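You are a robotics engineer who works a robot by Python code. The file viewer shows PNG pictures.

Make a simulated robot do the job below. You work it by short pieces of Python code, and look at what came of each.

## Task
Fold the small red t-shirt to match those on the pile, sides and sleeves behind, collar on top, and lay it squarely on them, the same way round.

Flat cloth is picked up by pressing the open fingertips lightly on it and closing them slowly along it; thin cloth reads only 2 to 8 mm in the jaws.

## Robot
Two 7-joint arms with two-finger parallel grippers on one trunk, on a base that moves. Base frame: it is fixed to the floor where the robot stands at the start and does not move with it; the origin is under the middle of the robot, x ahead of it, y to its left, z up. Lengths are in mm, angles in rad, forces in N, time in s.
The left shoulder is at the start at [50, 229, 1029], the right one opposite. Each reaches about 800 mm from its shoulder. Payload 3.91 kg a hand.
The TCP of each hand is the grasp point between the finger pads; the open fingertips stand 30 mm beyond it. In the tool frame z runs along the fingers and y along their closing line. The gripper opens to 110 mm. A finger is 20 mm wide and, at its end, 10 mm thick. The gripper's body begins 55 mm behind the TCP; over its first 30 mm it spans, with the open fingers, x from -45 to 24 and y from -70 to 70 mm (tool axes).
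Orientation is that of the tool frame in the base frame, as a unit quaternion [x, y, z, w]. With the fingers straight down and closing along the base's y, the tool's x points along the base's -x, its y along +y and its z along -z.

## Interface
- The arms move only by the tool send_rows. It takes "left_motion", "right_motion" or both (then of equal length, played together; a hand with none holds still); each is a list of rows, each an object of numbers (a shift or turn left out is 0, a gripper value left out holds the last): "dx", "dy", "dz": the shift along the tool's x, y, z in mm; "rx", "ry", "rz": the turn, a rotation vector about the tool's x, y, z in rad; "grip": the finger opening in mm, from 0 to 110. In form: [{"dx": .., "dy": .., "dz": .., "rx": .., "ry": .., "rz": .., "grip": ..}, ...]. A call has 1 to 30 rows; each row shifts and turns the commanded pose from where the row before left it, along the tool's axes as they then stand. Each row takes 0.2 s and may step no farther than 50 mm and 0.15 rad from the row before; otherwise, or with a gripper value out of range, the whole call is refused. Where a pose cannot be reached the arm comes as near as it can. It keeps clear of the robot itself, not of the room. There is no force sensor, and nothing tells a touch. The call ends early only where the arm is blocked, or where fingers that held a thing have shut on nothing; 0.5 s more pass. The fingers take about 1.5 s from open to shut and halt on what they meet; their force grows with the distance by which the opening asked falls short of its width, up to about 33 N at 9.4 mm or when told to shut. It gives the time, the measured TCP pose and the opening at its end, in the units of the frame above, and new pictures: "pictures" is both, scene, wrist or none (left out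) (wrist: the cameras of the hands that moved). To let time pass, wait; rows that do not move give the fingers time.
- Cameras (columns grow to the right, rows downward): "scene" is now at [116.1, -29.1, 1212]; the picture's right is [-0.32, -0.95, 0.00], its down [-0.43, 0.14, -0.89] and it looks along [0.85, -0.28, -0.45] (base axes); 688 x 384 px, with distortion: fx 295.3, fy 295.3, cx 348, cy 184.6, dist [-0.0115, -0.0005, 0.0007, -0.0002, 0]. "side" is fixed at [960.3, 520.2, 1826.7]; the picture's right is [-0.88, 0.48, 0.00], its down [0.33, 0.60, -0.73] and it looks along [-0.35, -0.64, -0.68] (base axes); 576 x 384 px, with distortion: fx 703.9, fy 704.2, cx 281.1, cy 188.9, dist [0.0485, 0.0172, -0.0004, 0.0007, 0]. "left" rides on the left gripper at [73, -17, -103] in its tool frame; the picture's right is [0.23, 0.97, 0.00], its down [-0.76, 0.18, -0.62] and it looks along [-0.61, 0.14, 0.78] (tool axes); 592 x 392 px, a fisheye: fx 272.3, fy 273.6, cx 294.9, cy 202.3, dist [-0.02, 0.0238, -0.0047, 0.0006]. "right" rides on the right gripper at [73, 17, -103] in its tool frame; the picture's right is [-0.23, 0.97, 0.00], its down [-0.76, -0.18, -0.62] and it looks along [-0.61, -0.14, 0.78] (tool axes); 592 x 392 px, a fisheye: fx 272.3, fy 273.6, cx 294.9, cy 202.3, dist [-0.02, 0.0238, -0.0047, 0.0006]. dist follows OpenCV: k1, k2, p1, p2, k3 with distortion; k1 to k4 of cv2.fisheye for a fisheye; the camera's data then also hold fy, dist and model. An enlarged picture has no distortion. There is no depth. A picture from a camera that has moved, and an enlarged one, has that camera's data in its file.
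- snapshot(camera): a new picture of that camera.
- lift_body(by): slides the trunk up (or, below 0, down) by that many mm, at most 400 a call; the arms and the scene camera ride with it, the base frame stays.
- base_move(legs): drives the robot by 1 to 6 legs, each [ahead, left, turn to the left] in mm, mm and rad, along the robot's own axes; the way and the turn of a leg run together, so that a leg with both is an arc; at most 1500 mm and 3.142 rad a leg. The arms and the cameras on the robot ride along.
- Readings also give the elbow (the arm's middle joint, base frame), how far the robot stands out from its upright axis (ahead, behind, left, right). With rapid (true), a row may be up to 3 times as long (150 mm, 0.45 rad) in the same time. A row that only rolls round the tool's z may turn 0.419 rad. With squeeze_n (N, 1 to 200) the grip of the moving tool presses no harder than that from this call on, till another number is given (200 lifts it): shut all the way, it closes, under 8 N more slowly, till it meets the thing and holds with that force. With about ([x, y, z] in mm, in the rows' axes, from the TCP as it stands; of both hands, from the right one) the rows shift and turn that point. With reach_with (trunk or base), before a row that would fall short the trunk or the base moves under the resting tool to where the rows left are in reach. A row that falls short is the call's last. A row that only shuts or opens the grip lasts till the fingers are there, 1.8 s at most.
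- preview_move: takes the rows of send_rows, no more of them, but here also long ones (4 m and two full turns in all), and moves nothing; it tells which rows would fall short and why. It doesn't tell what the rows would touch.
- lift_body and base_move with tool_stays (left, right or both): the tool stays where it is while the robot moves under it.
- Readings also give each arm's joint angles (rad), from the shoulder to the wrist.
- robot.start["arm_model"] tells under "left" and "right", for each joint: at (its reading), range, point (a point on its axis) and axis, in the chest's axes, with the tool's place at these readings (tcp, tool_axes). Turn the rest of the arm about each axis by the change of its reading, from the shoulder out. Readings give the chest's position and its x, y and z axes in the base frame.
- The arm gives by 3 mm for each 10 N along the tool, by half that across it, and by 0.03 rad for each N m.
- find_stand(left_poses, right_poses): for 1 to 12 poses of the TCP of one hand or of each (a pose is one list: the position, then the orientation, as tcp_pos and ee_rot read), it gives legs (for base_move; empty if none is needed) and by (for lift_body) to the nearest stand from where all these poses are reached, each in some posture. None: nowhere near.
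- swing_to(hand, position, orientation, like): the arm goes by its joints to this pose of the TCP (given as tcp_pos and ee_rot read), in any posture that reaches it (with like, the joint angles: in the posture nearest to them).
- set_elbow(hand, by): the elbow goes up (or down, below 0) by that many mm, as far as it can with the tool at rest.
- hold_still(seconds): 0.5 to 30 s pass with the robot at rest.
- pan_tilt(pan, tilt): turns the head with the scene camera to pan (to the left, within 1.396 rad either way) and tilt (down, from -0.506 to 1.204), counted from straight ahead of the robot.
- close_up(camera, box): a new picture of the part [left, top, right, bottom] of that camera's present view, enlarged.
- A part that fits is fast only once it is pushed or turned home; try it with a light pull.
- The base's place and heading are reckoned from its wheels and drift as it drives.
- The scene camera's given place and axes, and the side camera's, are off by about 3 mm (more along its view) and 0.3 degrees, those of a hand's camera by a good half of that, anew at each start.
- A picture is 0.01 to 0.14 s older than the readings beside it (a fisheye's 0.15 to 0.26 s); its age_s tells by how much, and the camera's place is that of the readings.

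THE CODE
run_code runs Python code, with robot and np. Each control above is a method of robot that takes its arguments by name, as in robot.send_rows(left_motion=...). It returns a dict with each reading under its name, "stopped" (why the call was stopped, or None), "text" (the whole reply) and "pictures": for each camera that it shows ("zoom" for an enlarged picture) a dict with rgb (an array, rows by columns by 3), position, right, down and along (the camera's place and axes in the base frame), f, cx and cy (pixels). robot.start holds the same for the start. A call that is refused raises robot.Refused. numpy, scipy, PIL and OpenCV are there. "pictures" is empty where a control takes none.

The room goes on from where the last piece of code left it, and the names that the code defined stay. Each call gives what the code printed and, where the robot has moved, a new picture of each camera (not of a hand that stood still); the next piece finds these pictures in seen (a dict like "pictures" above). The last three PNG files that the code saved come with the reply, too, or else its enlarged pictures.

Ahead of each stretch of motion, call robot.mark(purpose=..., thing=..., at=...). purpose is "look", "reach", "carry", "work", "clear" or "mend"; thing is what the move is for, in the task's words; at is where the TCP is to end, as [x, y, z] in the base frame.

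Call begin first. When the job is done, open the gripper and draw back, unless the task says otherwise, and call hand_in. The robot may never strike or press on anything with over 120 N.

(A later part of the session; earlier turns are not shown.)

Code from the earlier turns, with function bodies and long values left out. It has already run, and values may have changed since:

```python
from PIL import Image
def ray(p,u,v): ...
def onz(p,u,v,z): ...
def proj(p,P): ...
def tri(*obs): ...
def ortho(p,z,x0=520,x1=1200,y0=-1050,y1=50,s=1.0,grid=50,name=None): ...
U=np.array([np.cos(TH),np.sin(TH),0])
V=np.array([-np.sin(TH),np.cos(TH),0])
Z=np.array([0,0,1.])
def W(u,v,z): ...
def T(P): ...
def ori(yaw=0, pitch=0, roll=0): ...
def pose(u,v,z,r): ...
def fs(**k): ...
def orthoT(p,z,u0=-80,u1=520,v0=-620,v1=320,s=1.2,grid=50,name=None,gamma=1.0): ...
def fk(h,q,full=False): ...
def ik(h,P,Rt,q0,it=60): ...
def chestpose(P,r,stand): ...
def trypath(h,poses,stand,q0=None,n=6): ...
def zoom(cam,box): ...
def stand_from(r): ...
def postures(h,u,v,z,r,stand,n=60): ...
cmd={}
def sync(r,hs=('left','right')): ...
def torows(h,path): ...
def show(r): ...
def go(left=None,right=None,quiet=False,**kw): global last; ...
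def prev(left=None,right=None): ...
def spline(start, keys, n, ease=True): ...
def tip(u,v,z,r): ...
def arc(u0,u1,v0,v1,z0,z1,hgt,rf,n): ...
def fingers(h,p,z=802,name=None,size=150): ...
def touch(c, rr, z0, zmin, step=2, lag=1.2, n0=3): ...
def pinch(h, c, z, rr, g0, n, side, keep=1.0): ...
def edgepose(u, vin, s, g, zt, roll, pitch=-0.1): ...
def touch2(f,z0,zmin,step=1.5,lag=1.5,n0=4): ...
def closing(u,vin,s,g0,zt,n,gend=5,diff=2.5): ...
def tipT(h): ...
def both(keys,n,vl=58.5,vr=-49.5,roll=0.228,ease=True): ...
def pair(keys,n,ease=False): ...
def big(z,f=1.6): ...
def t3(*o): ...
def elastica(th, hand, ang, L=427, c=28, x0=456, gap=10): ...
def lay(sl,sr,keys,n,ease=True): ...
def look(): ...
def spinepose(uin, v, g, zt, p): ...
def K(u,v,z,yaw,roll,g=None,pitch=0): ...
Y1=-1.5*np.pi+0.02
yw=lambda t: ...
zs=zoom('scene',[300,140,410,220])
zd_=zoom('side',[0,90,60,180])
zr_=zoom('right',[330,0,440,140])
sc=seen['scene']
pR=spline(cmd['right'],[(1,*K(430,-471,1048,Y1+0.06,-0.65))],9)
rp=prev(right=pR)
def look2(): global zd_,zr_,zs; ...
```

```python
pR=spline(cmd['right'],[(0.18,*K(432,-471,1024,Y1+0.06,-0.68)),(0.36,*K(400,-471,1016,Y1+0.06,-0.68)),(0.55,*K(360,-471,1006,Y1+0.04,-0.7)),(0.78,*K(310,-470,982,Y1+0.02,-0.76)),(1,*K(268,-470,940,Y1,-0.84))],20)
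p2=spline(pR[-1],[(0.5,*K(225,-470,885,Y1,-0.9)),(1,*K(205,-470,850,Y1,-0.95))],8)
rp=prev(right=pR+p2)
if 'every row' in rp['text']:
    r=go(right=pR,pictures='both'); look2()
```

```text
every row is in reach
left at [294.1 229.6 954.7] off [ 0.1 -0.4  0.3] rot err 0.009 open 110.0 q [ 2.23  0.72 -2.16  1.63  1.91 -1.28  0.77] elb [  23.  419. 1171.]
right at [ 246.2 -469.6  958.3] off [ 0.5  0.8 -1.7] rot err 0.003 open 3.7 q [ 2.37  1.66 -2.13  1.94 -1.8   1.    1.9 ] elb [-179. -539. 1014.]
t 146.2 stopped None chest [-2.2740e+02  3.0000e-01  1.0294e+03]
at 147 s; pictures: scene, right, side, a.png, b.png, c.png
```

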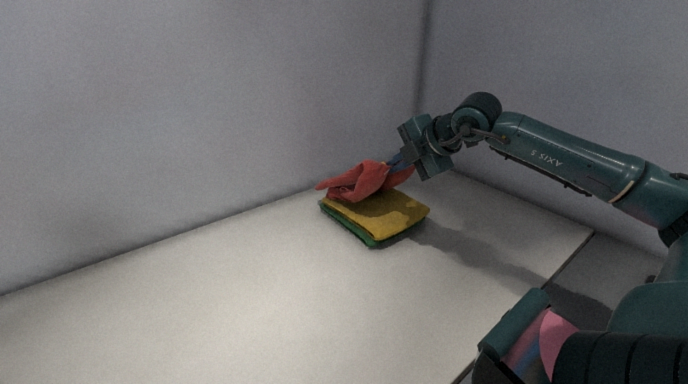

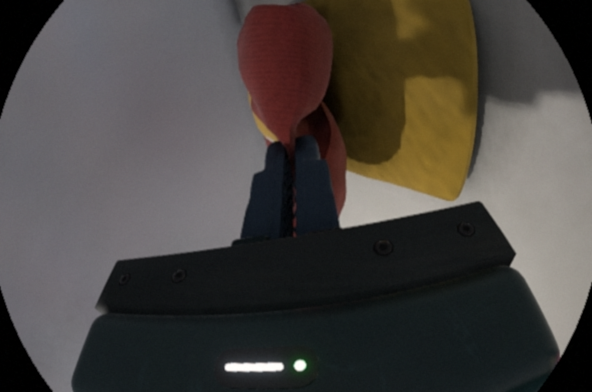

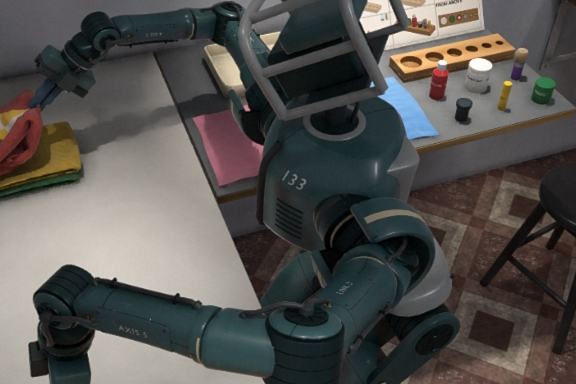

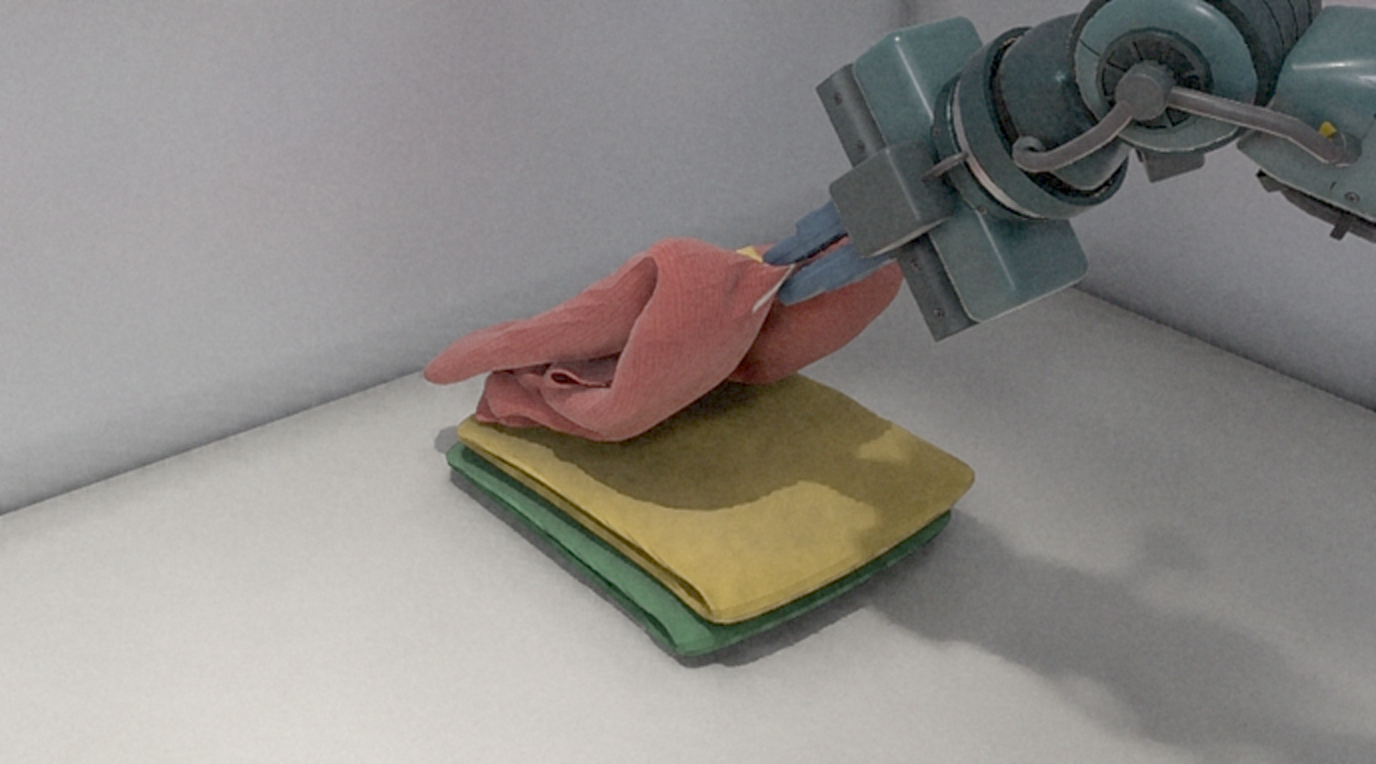

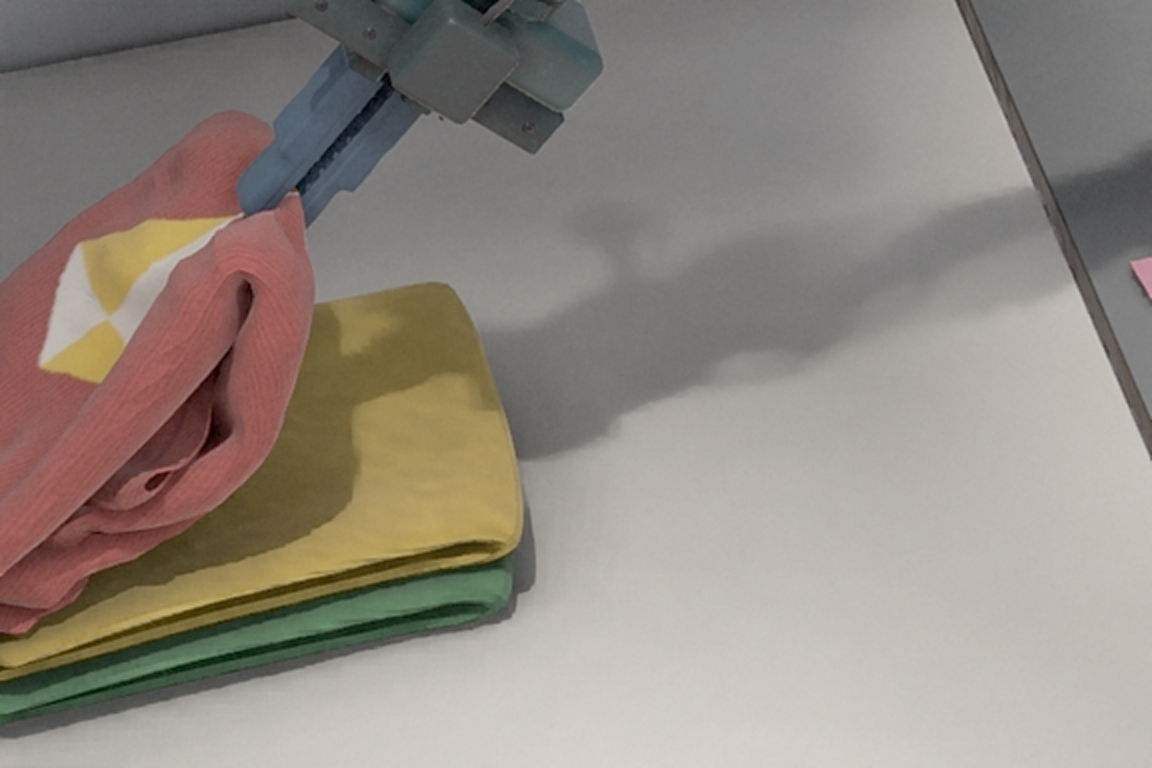

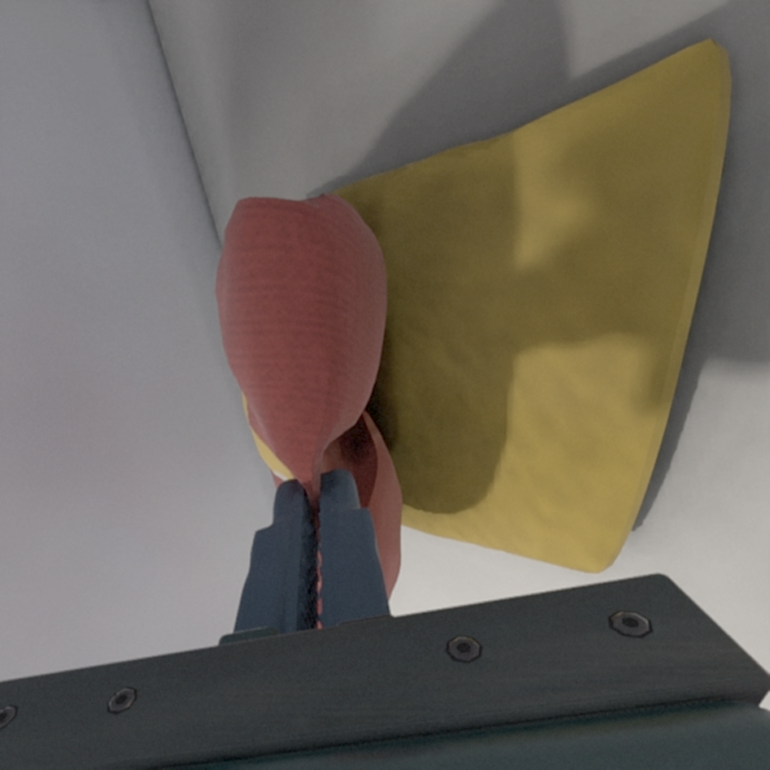

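```python
pR=spline(cmd['right'],[(0.55,*K(236,-470,895,Y1,-0.9)),(1,*K(222,-470,864,Y1,-0.93))],10)
r=go(right=pR,pictures='both'); look2()
```

```text
left at [294.1 229.6 954.6] off [ 0.1 -0.4  0.2] rot err 0.009 open 110.0 q [ 2.23  0.72 -2.16  1.63  1.91 -1.29  0.77] elb [  23.  419. 1171.]
right at [ 199.  -469.6  880.5] off [ 1.   0.9 -1.4] rot err 0.008 open 3.7 q [ 2.28  1.95 -2.22  2.12 -2.    0.81  1.86] elb [-246. -522.  954.]
t 151.6 stopped None chest [-2.2750e+02  4.0000e-01  1.0289e+03]
at 152 s; pictures: scene, right, side, a.png, b.png, c.png
```

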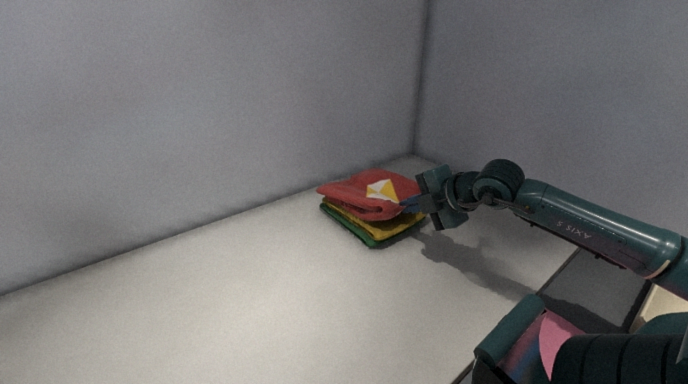

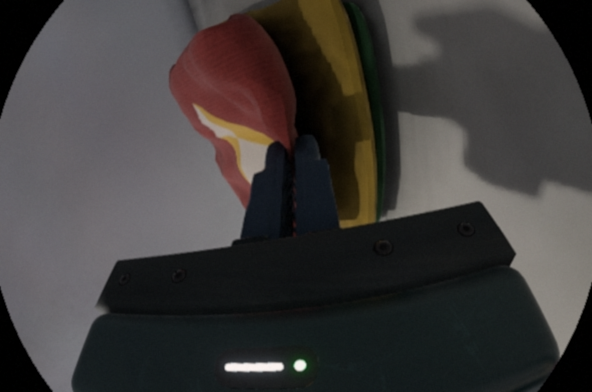

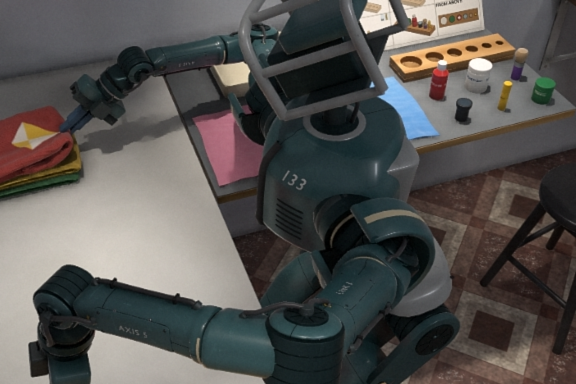

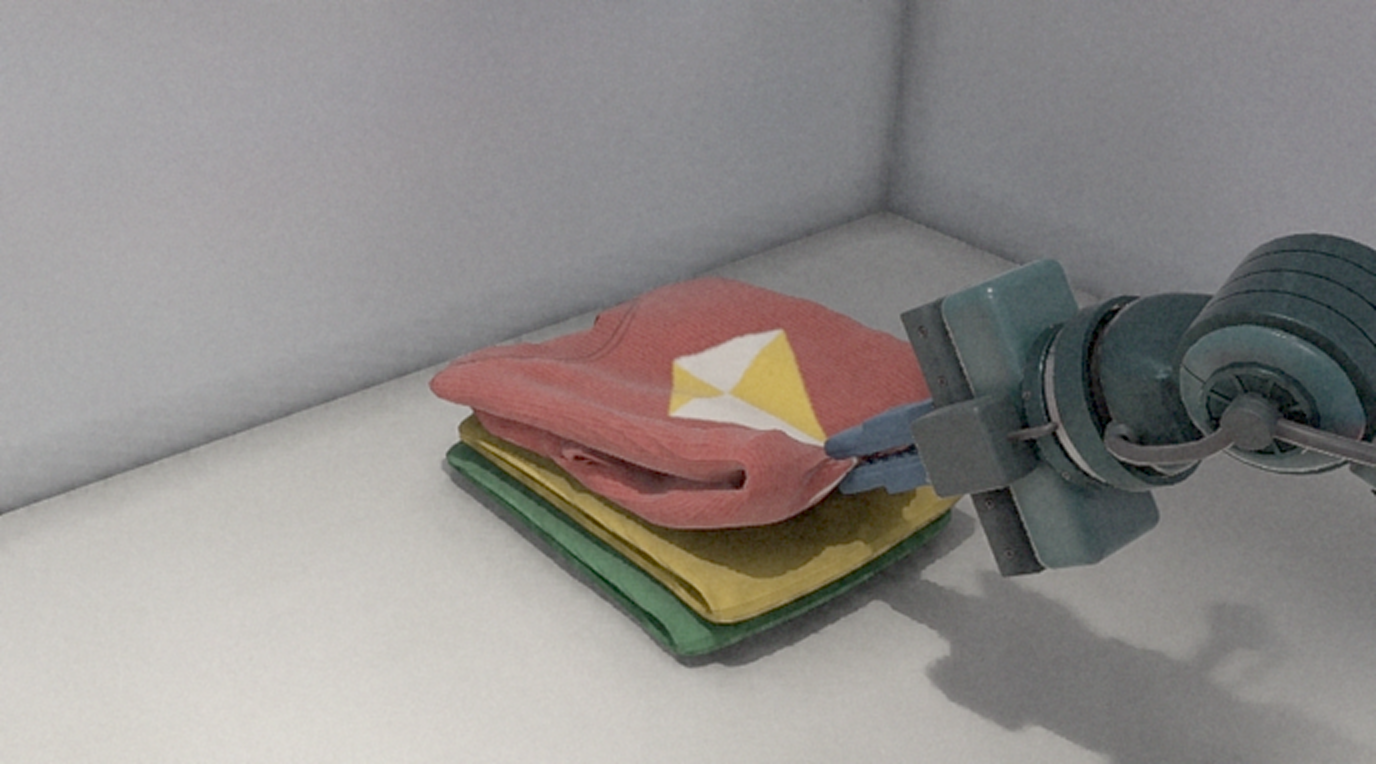

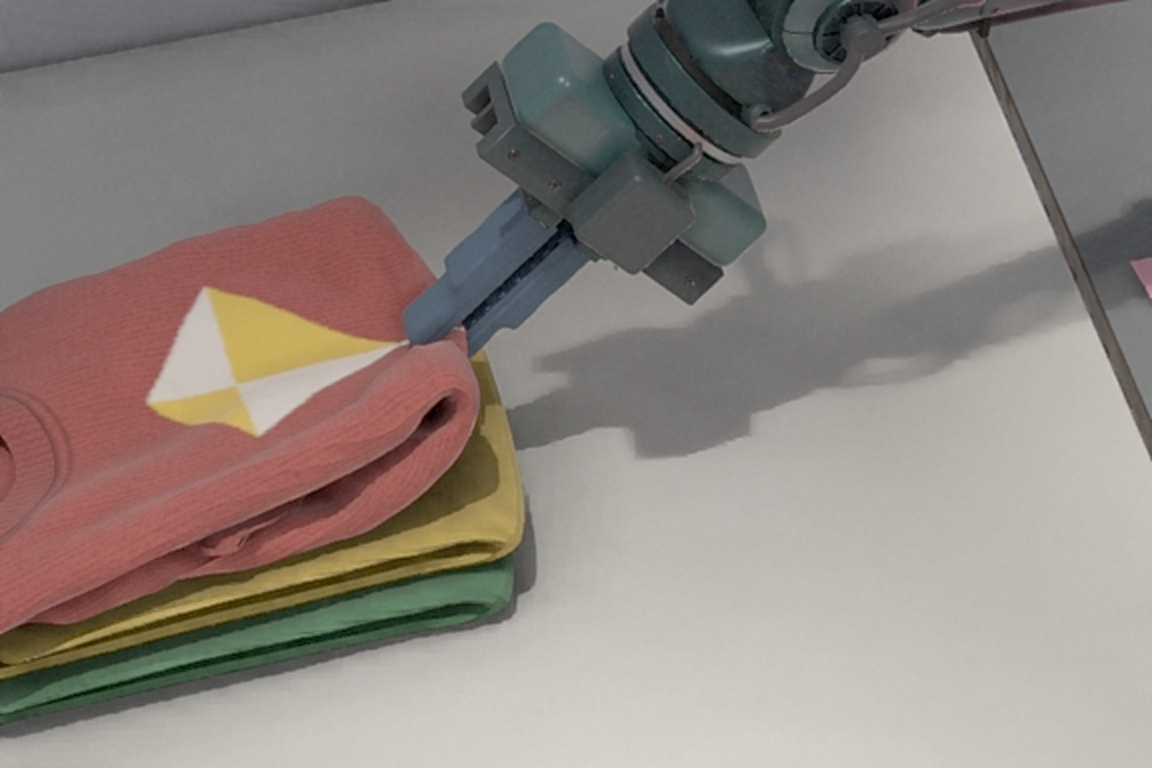

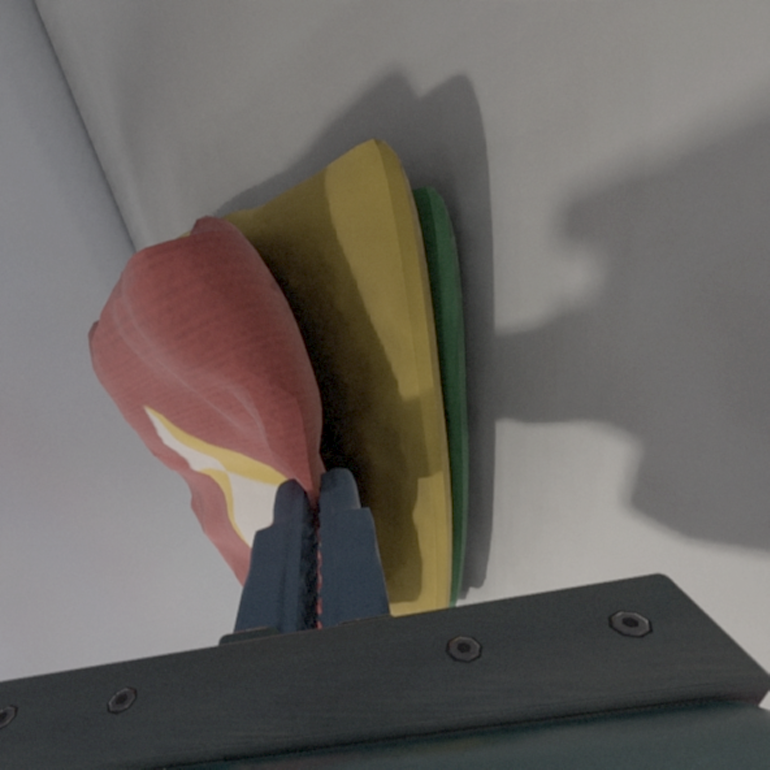

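```python
print('spine L corner',t3((zs,745/2,478/2),(zd_,450/2,400/2)))
print('spine R corner',t3((zd_,360/2,200/2),(zr_,205/1.3,220/1.3)))
print('kite top',t3((zs,672/2,362/2),(zd_,147/2,402/2)),'kite R',t3((zs,783/2,329/2),(zd_,207/2,288/2),(zr_,146/1.3,407/1.3)),'kite L',t3((zs,669/2,414/2),(zd_,259/2,436/2)))
print('neck front',t3((zs,608/2,350/2),(zd_,70/2,455/2)))
print('yellow R corner',t3((sc,430,208),(zr_,375/1.3,140/1.3)),T(onz(zr_,375/1.3,140/1.3,828)))
for z in (850,858,866): print(z,'shoulder L',T(onz(zs,432/2,383/2,z)),'far R',T(onz(zs,718/2,279/2,z)))
Image.fromarray(np.hstack([orthoT(zs,858,u0=150,u1=500,v0=-620,v1=-320,s=2,gamma=0.7),orthoT(zd_,858,u0=150,u1=500,v0=-620,v1=-320,s=2,gamma=0.7)])).save('a.png')
```

```text
spine L corner (array([ 222.1, -407.2,  885.7]), [2.6, 2.6])
spine R corner (array([ 236.6, -557.2,  874.4]), [8.0, 8.0])
kite top (array([ 332.5, -462.4,  873.6]), [2.4, 2.4]) kite R (array([ 301.7, -506.3,  888.8]), [0.3, 2.8, 2.5]) kite L (array([ 294.1, -427.2,  874. ]), [1.7, 1.7])
neck front (array([ 363.4, -445.6,  871.1]), [0.9, 0.9])
yellow R corner (array([ 216.1, -558.4,  828.8]), [2.0, 2.0]) [ 214.1 -558.2  828. ]
850 shoulder L [ 419.7 -374.6  850. ] far R [ 422.4 -574.9  850. ]
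858 shoulder L [ 407.6 -367.5  858. ] far R [ 410.2 -563.3  858. ]
866 shoulder L [ 395.4 -360.4  866. ] far R [ 398.  -551.7  866. ]
at 152 s; pictures: a.png
```

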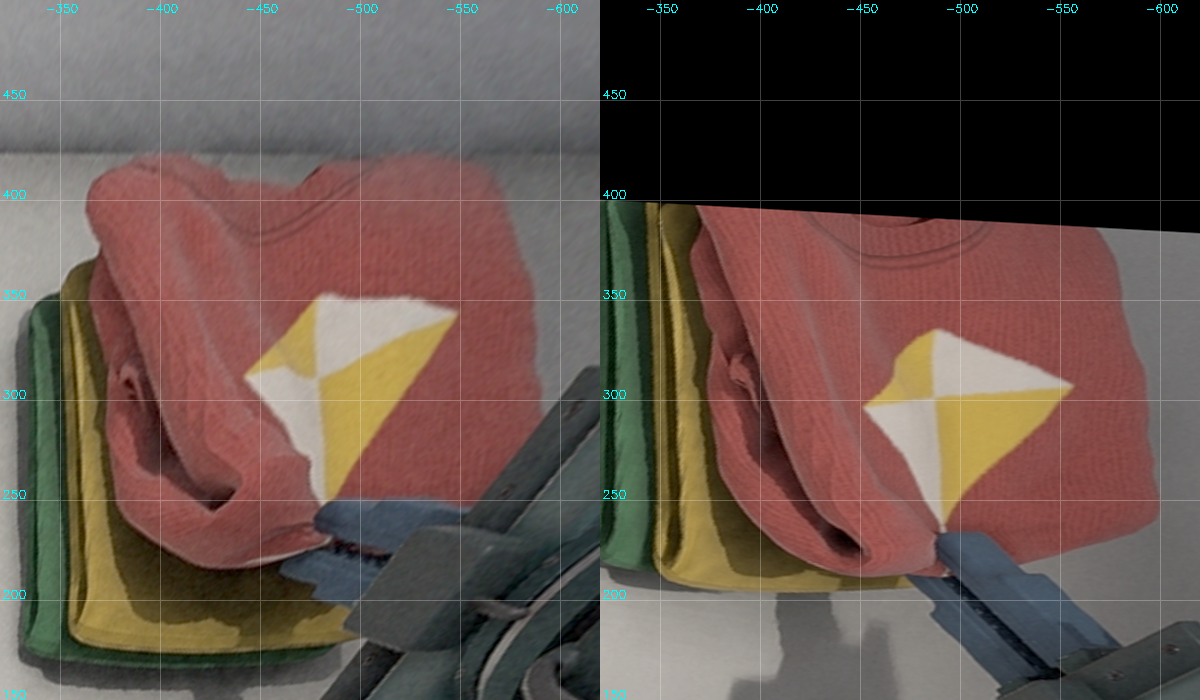

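```python
Yf=Y1-0.06
p1=spline(cmd['right'],[(1,*K(219,-467,846,Yf,-0.95))],5)
rf=p1[-1][1]; up=rf.apply([0,1,0]); up=up*np.sign(up[2]); P0=p1[-1][0]
p2=[(P0+up*(g-4)/2,rf,g) for g in (14,22,30)]
P1=p2[-1][0]
p3=spline(p2[-1],[(0.55,P1-40*U+1*Z,rf,30),(1,P1-55*U+45*Z,ori(Yf,0,-0.8),30)],10)
rp=prev(right=p1+p2+p3)
if 'every row' in rp['text']:
    r=go(right=p1,quiet=True)
    robot.mark(purpose='clear',thing='folded small red t-shirt',at=list(p3[-1][0]))
    r=go(right=p2+p3,pictures='both'); look2()
```

```text
every row is in reach
left at [294.1 229.6 954.7] off [ 0.1 -0.4  0.3] rot err 0.009 open 110.0 q [ 2.23  0.72 -2.16  1.63  1.91 -1.29  0.77] elb [  24.  419. 1171.]
right at [ 147.2 -464.8  917.3] off [ 0.   1.5 -1.7] rot err 0.002 open 29.6 q [ 2.12  2.   -1.88  2.25 -1.88  1.1   1.91] elb [-271. -518.  966.]
t 159.4 stopped None chest [-2.2750e+02  4.0000e-01  1.0291e+03]
at 159 s; pictures: scene, right, side, a.png, b.png, c.png
```

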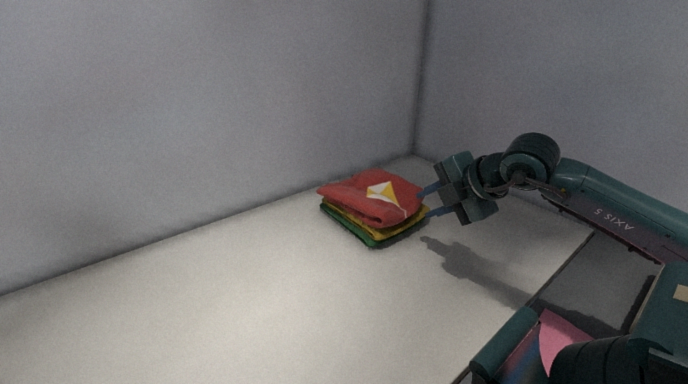

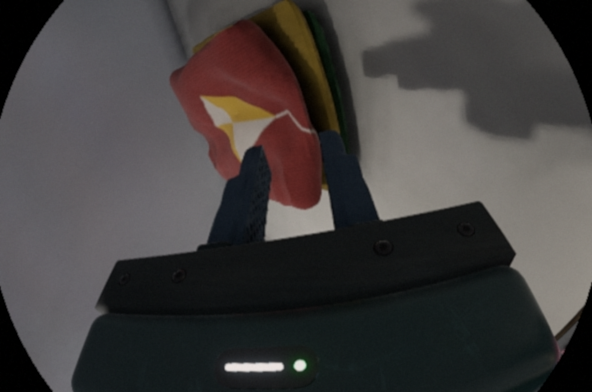

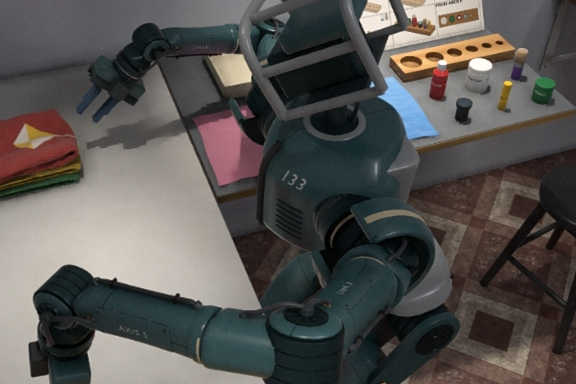

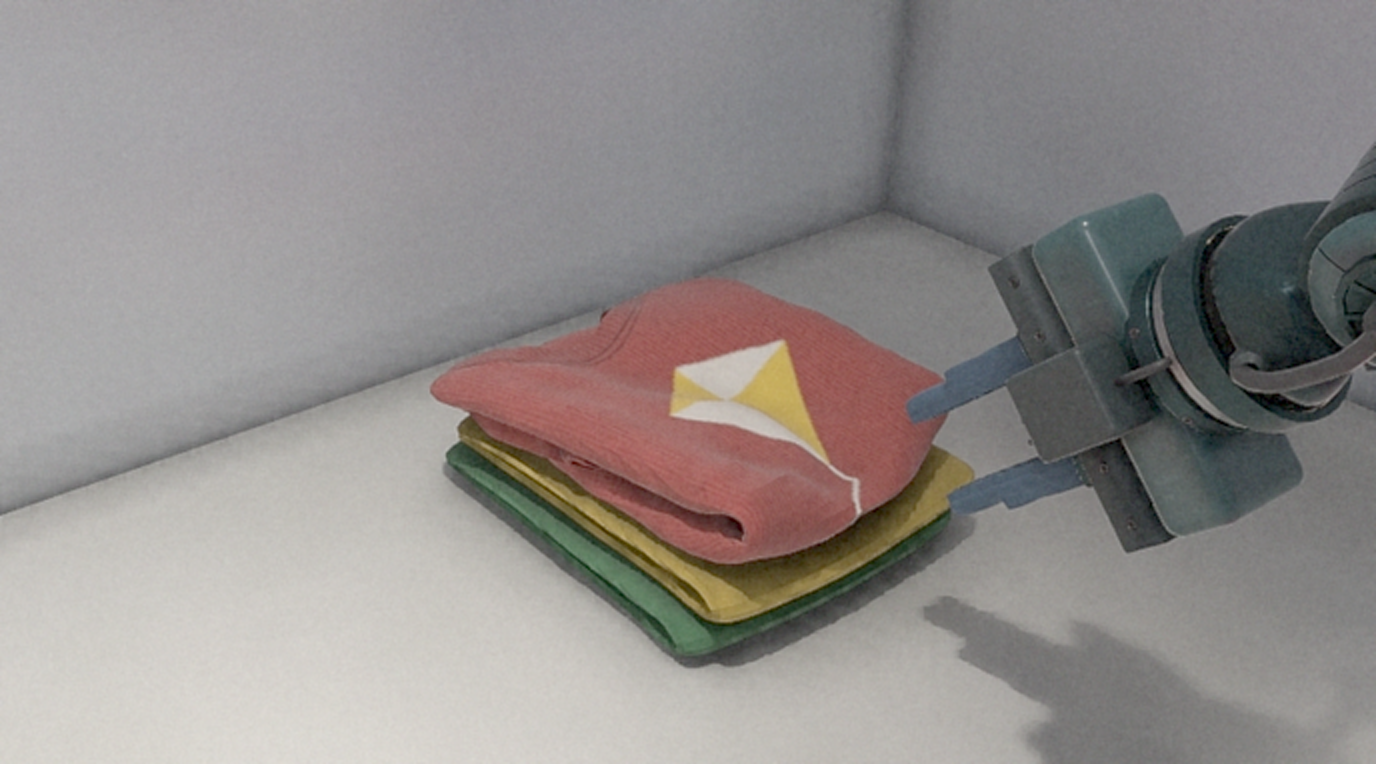

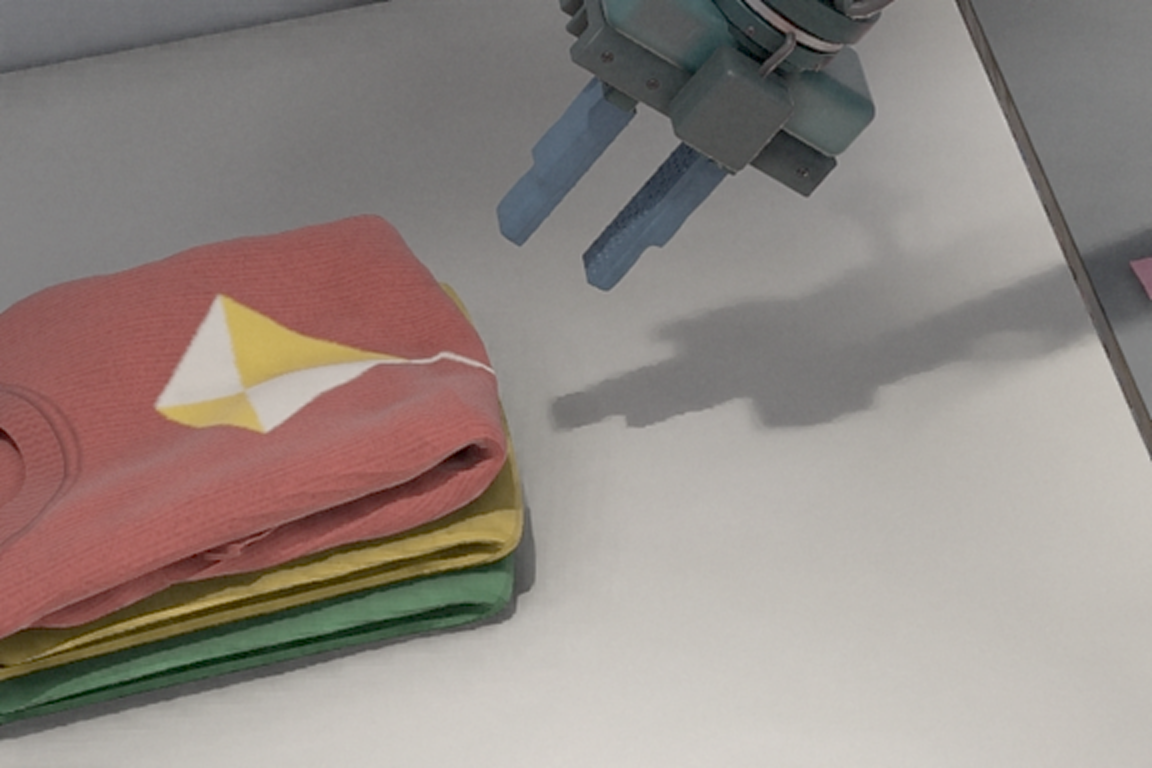

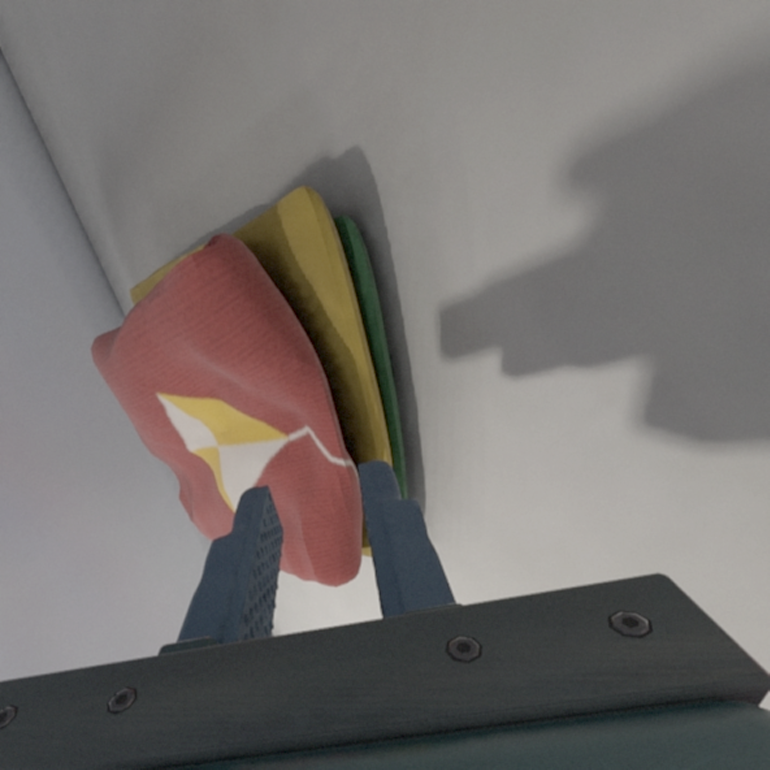

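```python
print('spine L corner',t3((zs,745/2,530/2),(zd_,485/2,450/2)))
print('spine R corner',t3((zd_,370/2,215/2),(zr_,222/1.3,236/1.3),(zs,944/2,385/2)))
print('print at fold',t3((zs,857/2,482/2),(zd_,446/2,354/2),(zr_,307/1.3,429/1.3)))
print('kite top',t3((zs,675/2,370/2),(zd_,156/2,407/2)),'kite R',t3((zs,785/2,340/2),(zd_,220/2,294/2),(zr_,157/1.3,394/1.3)),'kite L',t3((zs,670/2,414/2),(zd_,265/2,432/2)))
print('kite mid',t3((zs,728/2,399/2),(zd_,245/2,388/2),(zr_,217/1.3,446/1.3)),'kite tail',t3((zs,828/2,463/2),(zd_,408/2,360/2),(zr_,288/1.3,437/1.3)))
print('far R',t3((zs,715/2,279/2),(zr_,95/1.3,343/1.3)))
zb2=zoom('scene',[305,160,440,255]); Image.fromarray(big(zb2,2)).save('a.png')
zb3=zoom('right',[160,0,360,220]); Image.fromarray(big(zb3,1.8)).save('b.png')
```

```text
spine L corner (array([ 214.3, -400.9,  865.2]), [1.3, 1.3])
spine R corner (array([ 234.9, -554.5,  868.3]), [7.5, 9.2, 3.1])
print at fold (array([ 219.6, -475.8,  856.2]), [1.6, 2.8, 1.3])
kite top (array([ 330. , -462.4,  870.4]), [2.4, 2.4]) kite R (array([ 297.1, -503.2,  886.7]), [1.1, 3.0, 2.0]) kite L (array([ 291.4, -425.7,  876.2]), [1.9, 1.9])
kite mid (array([ 295.7, -465.8,  867.2]), [1.1, 3.3, 2.2]) kite tail (array([ 234.1, -472.2,  859.4]), [1.1, 3.2, 2.5])
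far R (array([ 378.2, -530.7,  878.1]), [1.5, 1.5])
at 159 s; pictures: a.png, b.png
```

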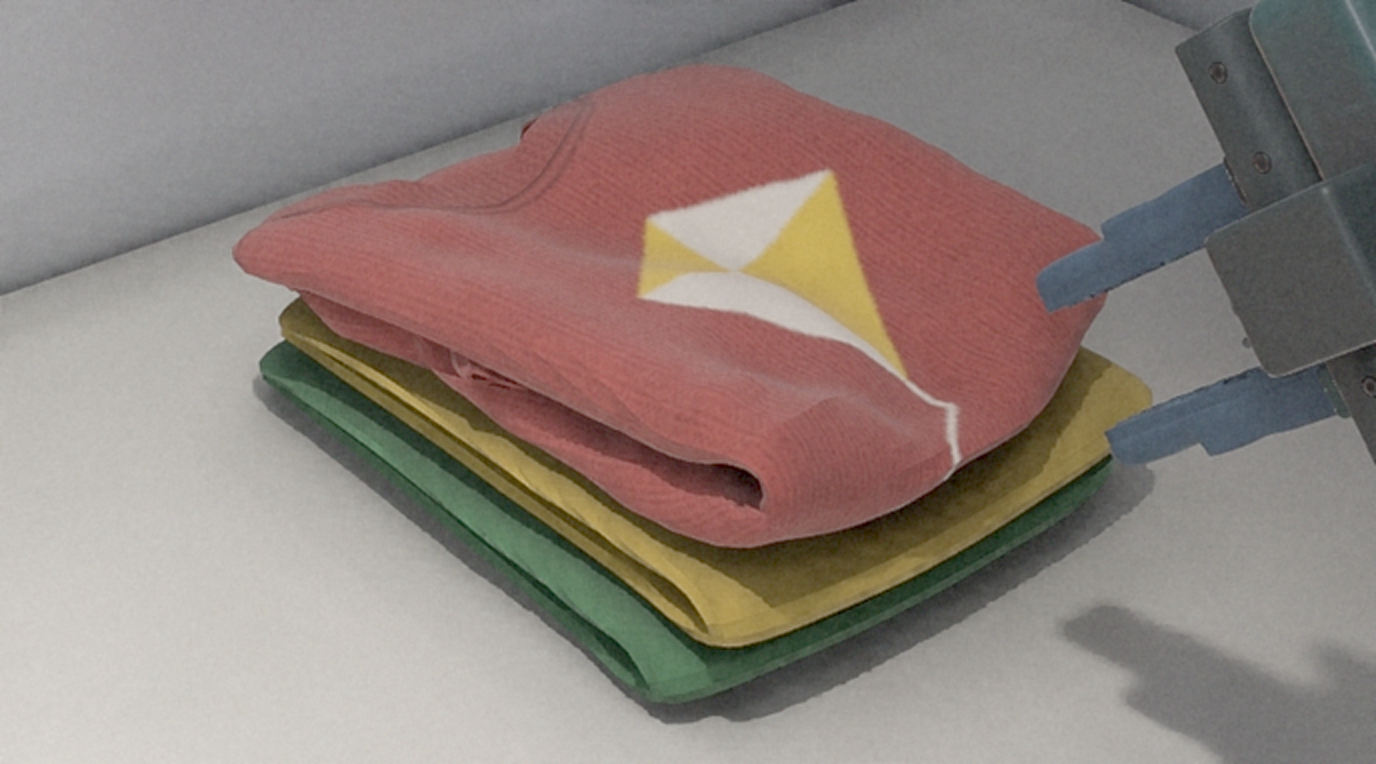

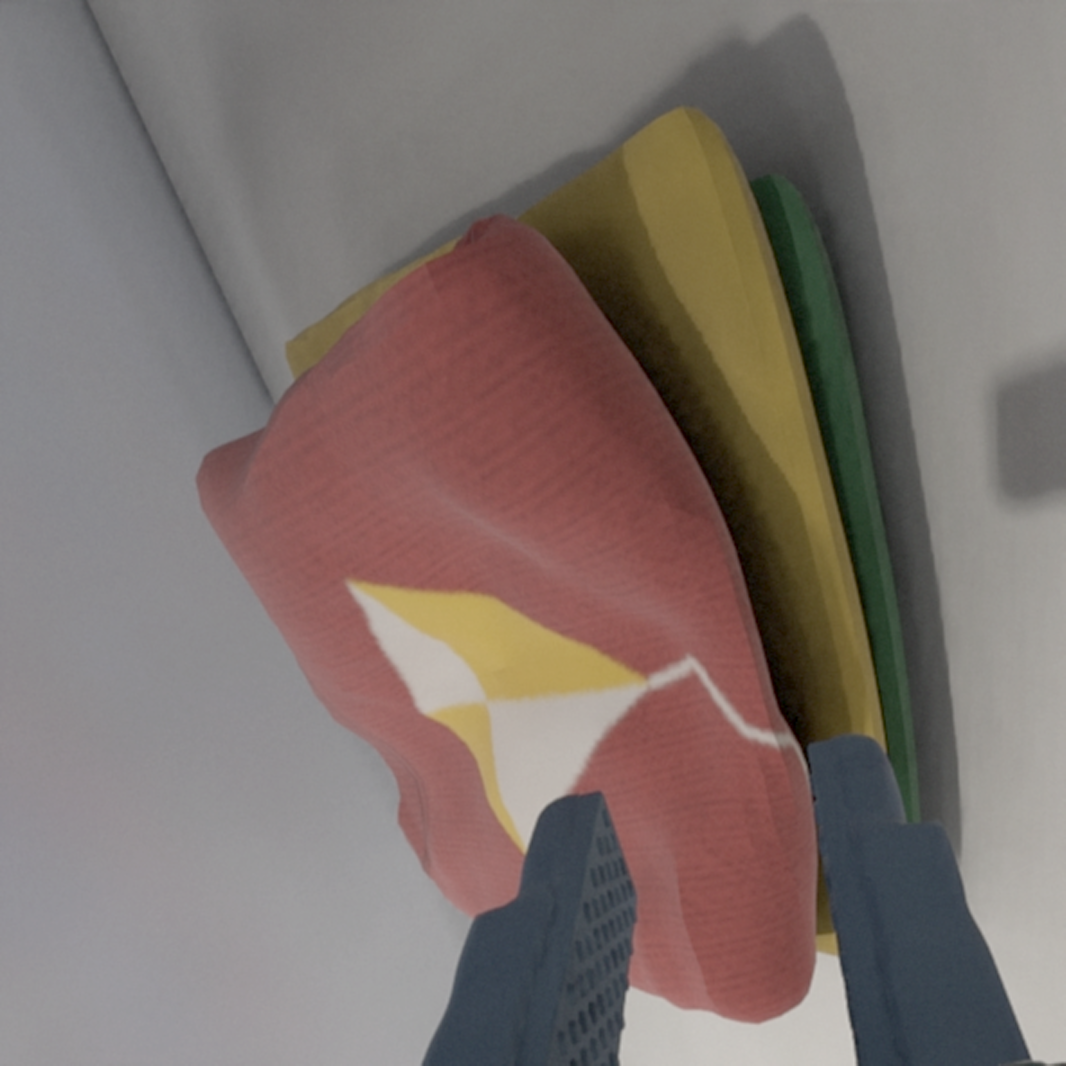

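```python
robot.mark(purpose='work',thing='pat the folded small red t-shirt flat on the pile',at=list(W(250,-472,858)))
YP=-np.pi+0.02
def KP(u,v,z,g,lean=0.15): return K(u,v,z,YP,0,g,-lean)
p1=spline(cmd['right'],[(0.5,*K(205,-470,915,(Yf+YP)/2,-0.35,60,-0.2)),(1,*KP(252,-472,895,80))],16)
p2=spline(p1[-1],[(0.25,*KP(252,-472,868,80)),(0.7,*KP(252,-472,842,110)),(1,*KP(252,-472,826,110))],9,ease=False)
p3=spline(p2[-1],[(0.6,*KP(262,-471,885,110)),(1,*KP(300,-468,905,84))],7)
rp=prev(right=p1+p2+p3[::2])
if 'every row' in rp['text']:
    r=go(right=p1+p2,pictures='none' if False else 'wrist'); im1=big(zoom('scene',[305,160,440,255]),1.5)
    r=go(right=p3,pictures='both'); look2()
    Image.fromarray(np.vstack([im1,big(zoom('scene',[305,160,440,255]),1.5)])).save('a.png')
```

```text
every row is in reach
left at [293.7 229.9 954.6] off [-0.3 -0.1  0.2] rot err 0.009 open 110.0 q [ 2.23  0.72 -2.16  1.63  1.91 -1.29  0.77] elb [  23.  419. 1170.]
right at [ 248.4 -470.8  857.8] off [0.9 1.3 2.1] rot err 0.003 open 107.6 q [ 1.89  1.28 -1.92  1.54 -1.51  1.38  0.21] elb [ -77. -521. 1055.]
t 164.9 stopped None chest [-2.2790e+02  8.0000e-01  1.0288e+03]
left at [294.3 229.3 954.6] off [ 0.3 -0.7  0.2] rot err 0.009 open 110.0 q [ 2.23  0.72 -2.16  1.63  1.91 -1.29  0.77] elb [  23.  419. 1171.]
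right at [ 296.3 -467.5  933.1] off [ 0.8  0.6 -1.6] rot err 0.004 open 84.2 q [ 1.97  1.09 -1.87  1.27 -1.43  1.53  0.13] elb [ -29. -496. 1086.]
t 166.9 stopped None chest [-2.2760e+02  4.0000e-01  1.0292e+03]
at 167 s; pictures: scene, right, side, b.png, c.png, a.png
```

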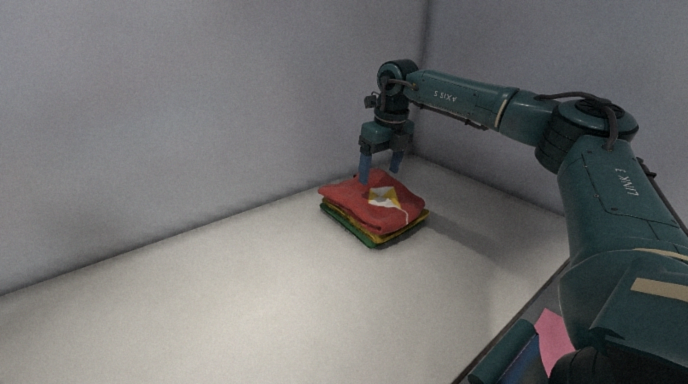

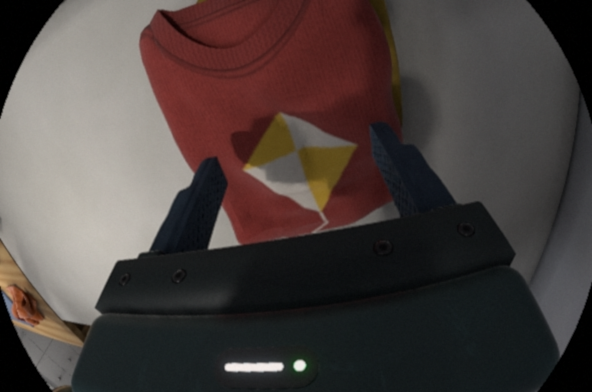

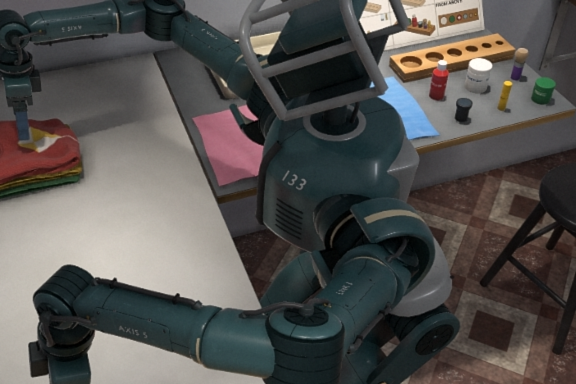

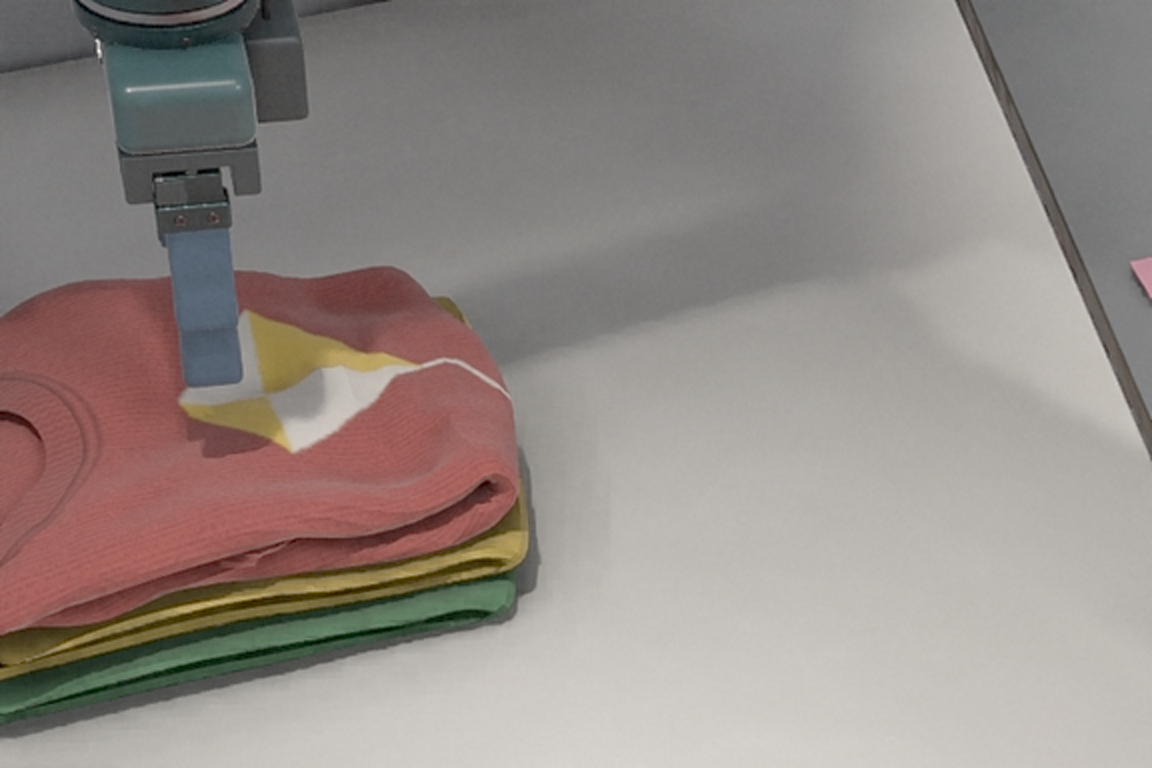

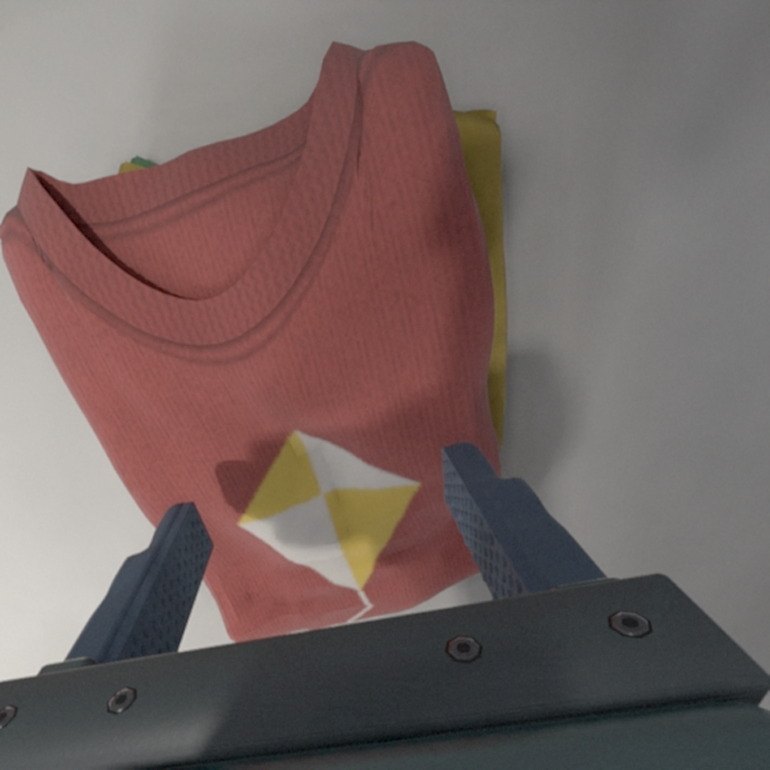

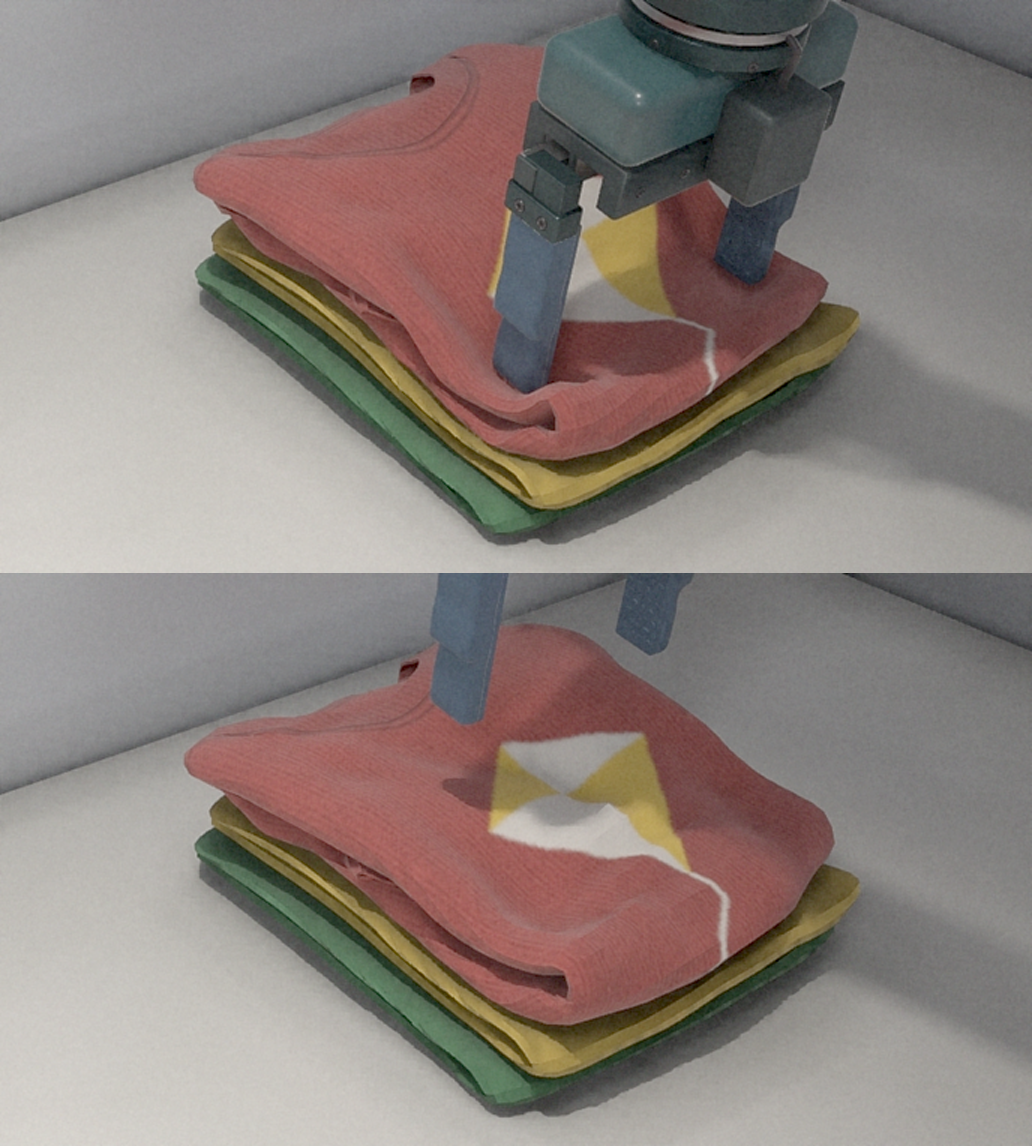

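```python
zr2=zoom('right',[120,0,440,250]); zs2=zoom('scene',[305,160,440,255])
print('kite top',t3((zr_,297/1.3,431/1.3),(zs2,500/1.5,(745-573)/1.5),(zd_,181/2,400/2)))
print('kite R',t3((zr_,420/1.3,484/1.3),(zs2,645/1.5,(733-573)/1.5),(zd_,247/2,311/2)))
print('kite L',t3((zr_,238/1.3,524/1.3),(zs2,490/1.5,(832-573)/1.5),(zd_,295/2,451/2)))
print('collar tip R',t3((zr_,335/1.3,42/1.3),(zs2,450/1.5,(632-573)/1.5)))
print('shoulder R',t3((zr_,420/1.3,45/1.3),(zs2,530/1.5,(625-573)/1.5)))
print('shoulder L',t3((zr_,3/1.3,225/1.3),(zs2,186/1.5,(755-573)/1.5)))
print('neck front',t3((zr_,205/1.3,298/1.3),(zd_,44/2,450/2)))
print('yellow far R',T(onz(zr_,495/1.3,112/1.3,828)))
Image.fromarray(np.hstack([orthoT(seen['right'],860,u0=150,u1=480,v0=-620,v1=-320,s=2.2,gamma=0.6),orthoT(seen['right'],828,u0=150,u1=480,v0=-620,v1=-320,s=2.2,gamma=0.6)])).save('a.png')
```

```text
kite top (array([ 321.3, -462.7,  870.9]), [0.9, 2.3, 2.6])
kite R (array([ 290.8, -509.2,  873.1]), [1.2, 1.3, 1.9])
kite L (array([ 284. , -425.1,  864. ]), [1.4, 2.0, 2.6])
collar tip R (array([ 413.6, -502.3,  872.7]), [8.5, 8.5])
shoulder R (array([ 402.9, -529.6,  872.5]), [15.6, 15.6])
shoulder L (array([ 410.1, -373.1,  854.8]), [0.0, 0.0])
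neck front (array([ 371.4, -443.4,  878.8]), [0.1, 0.1])
yellow far R [ 408.2 -552.9  828. ]
at 167 s; pictures: a.png
```

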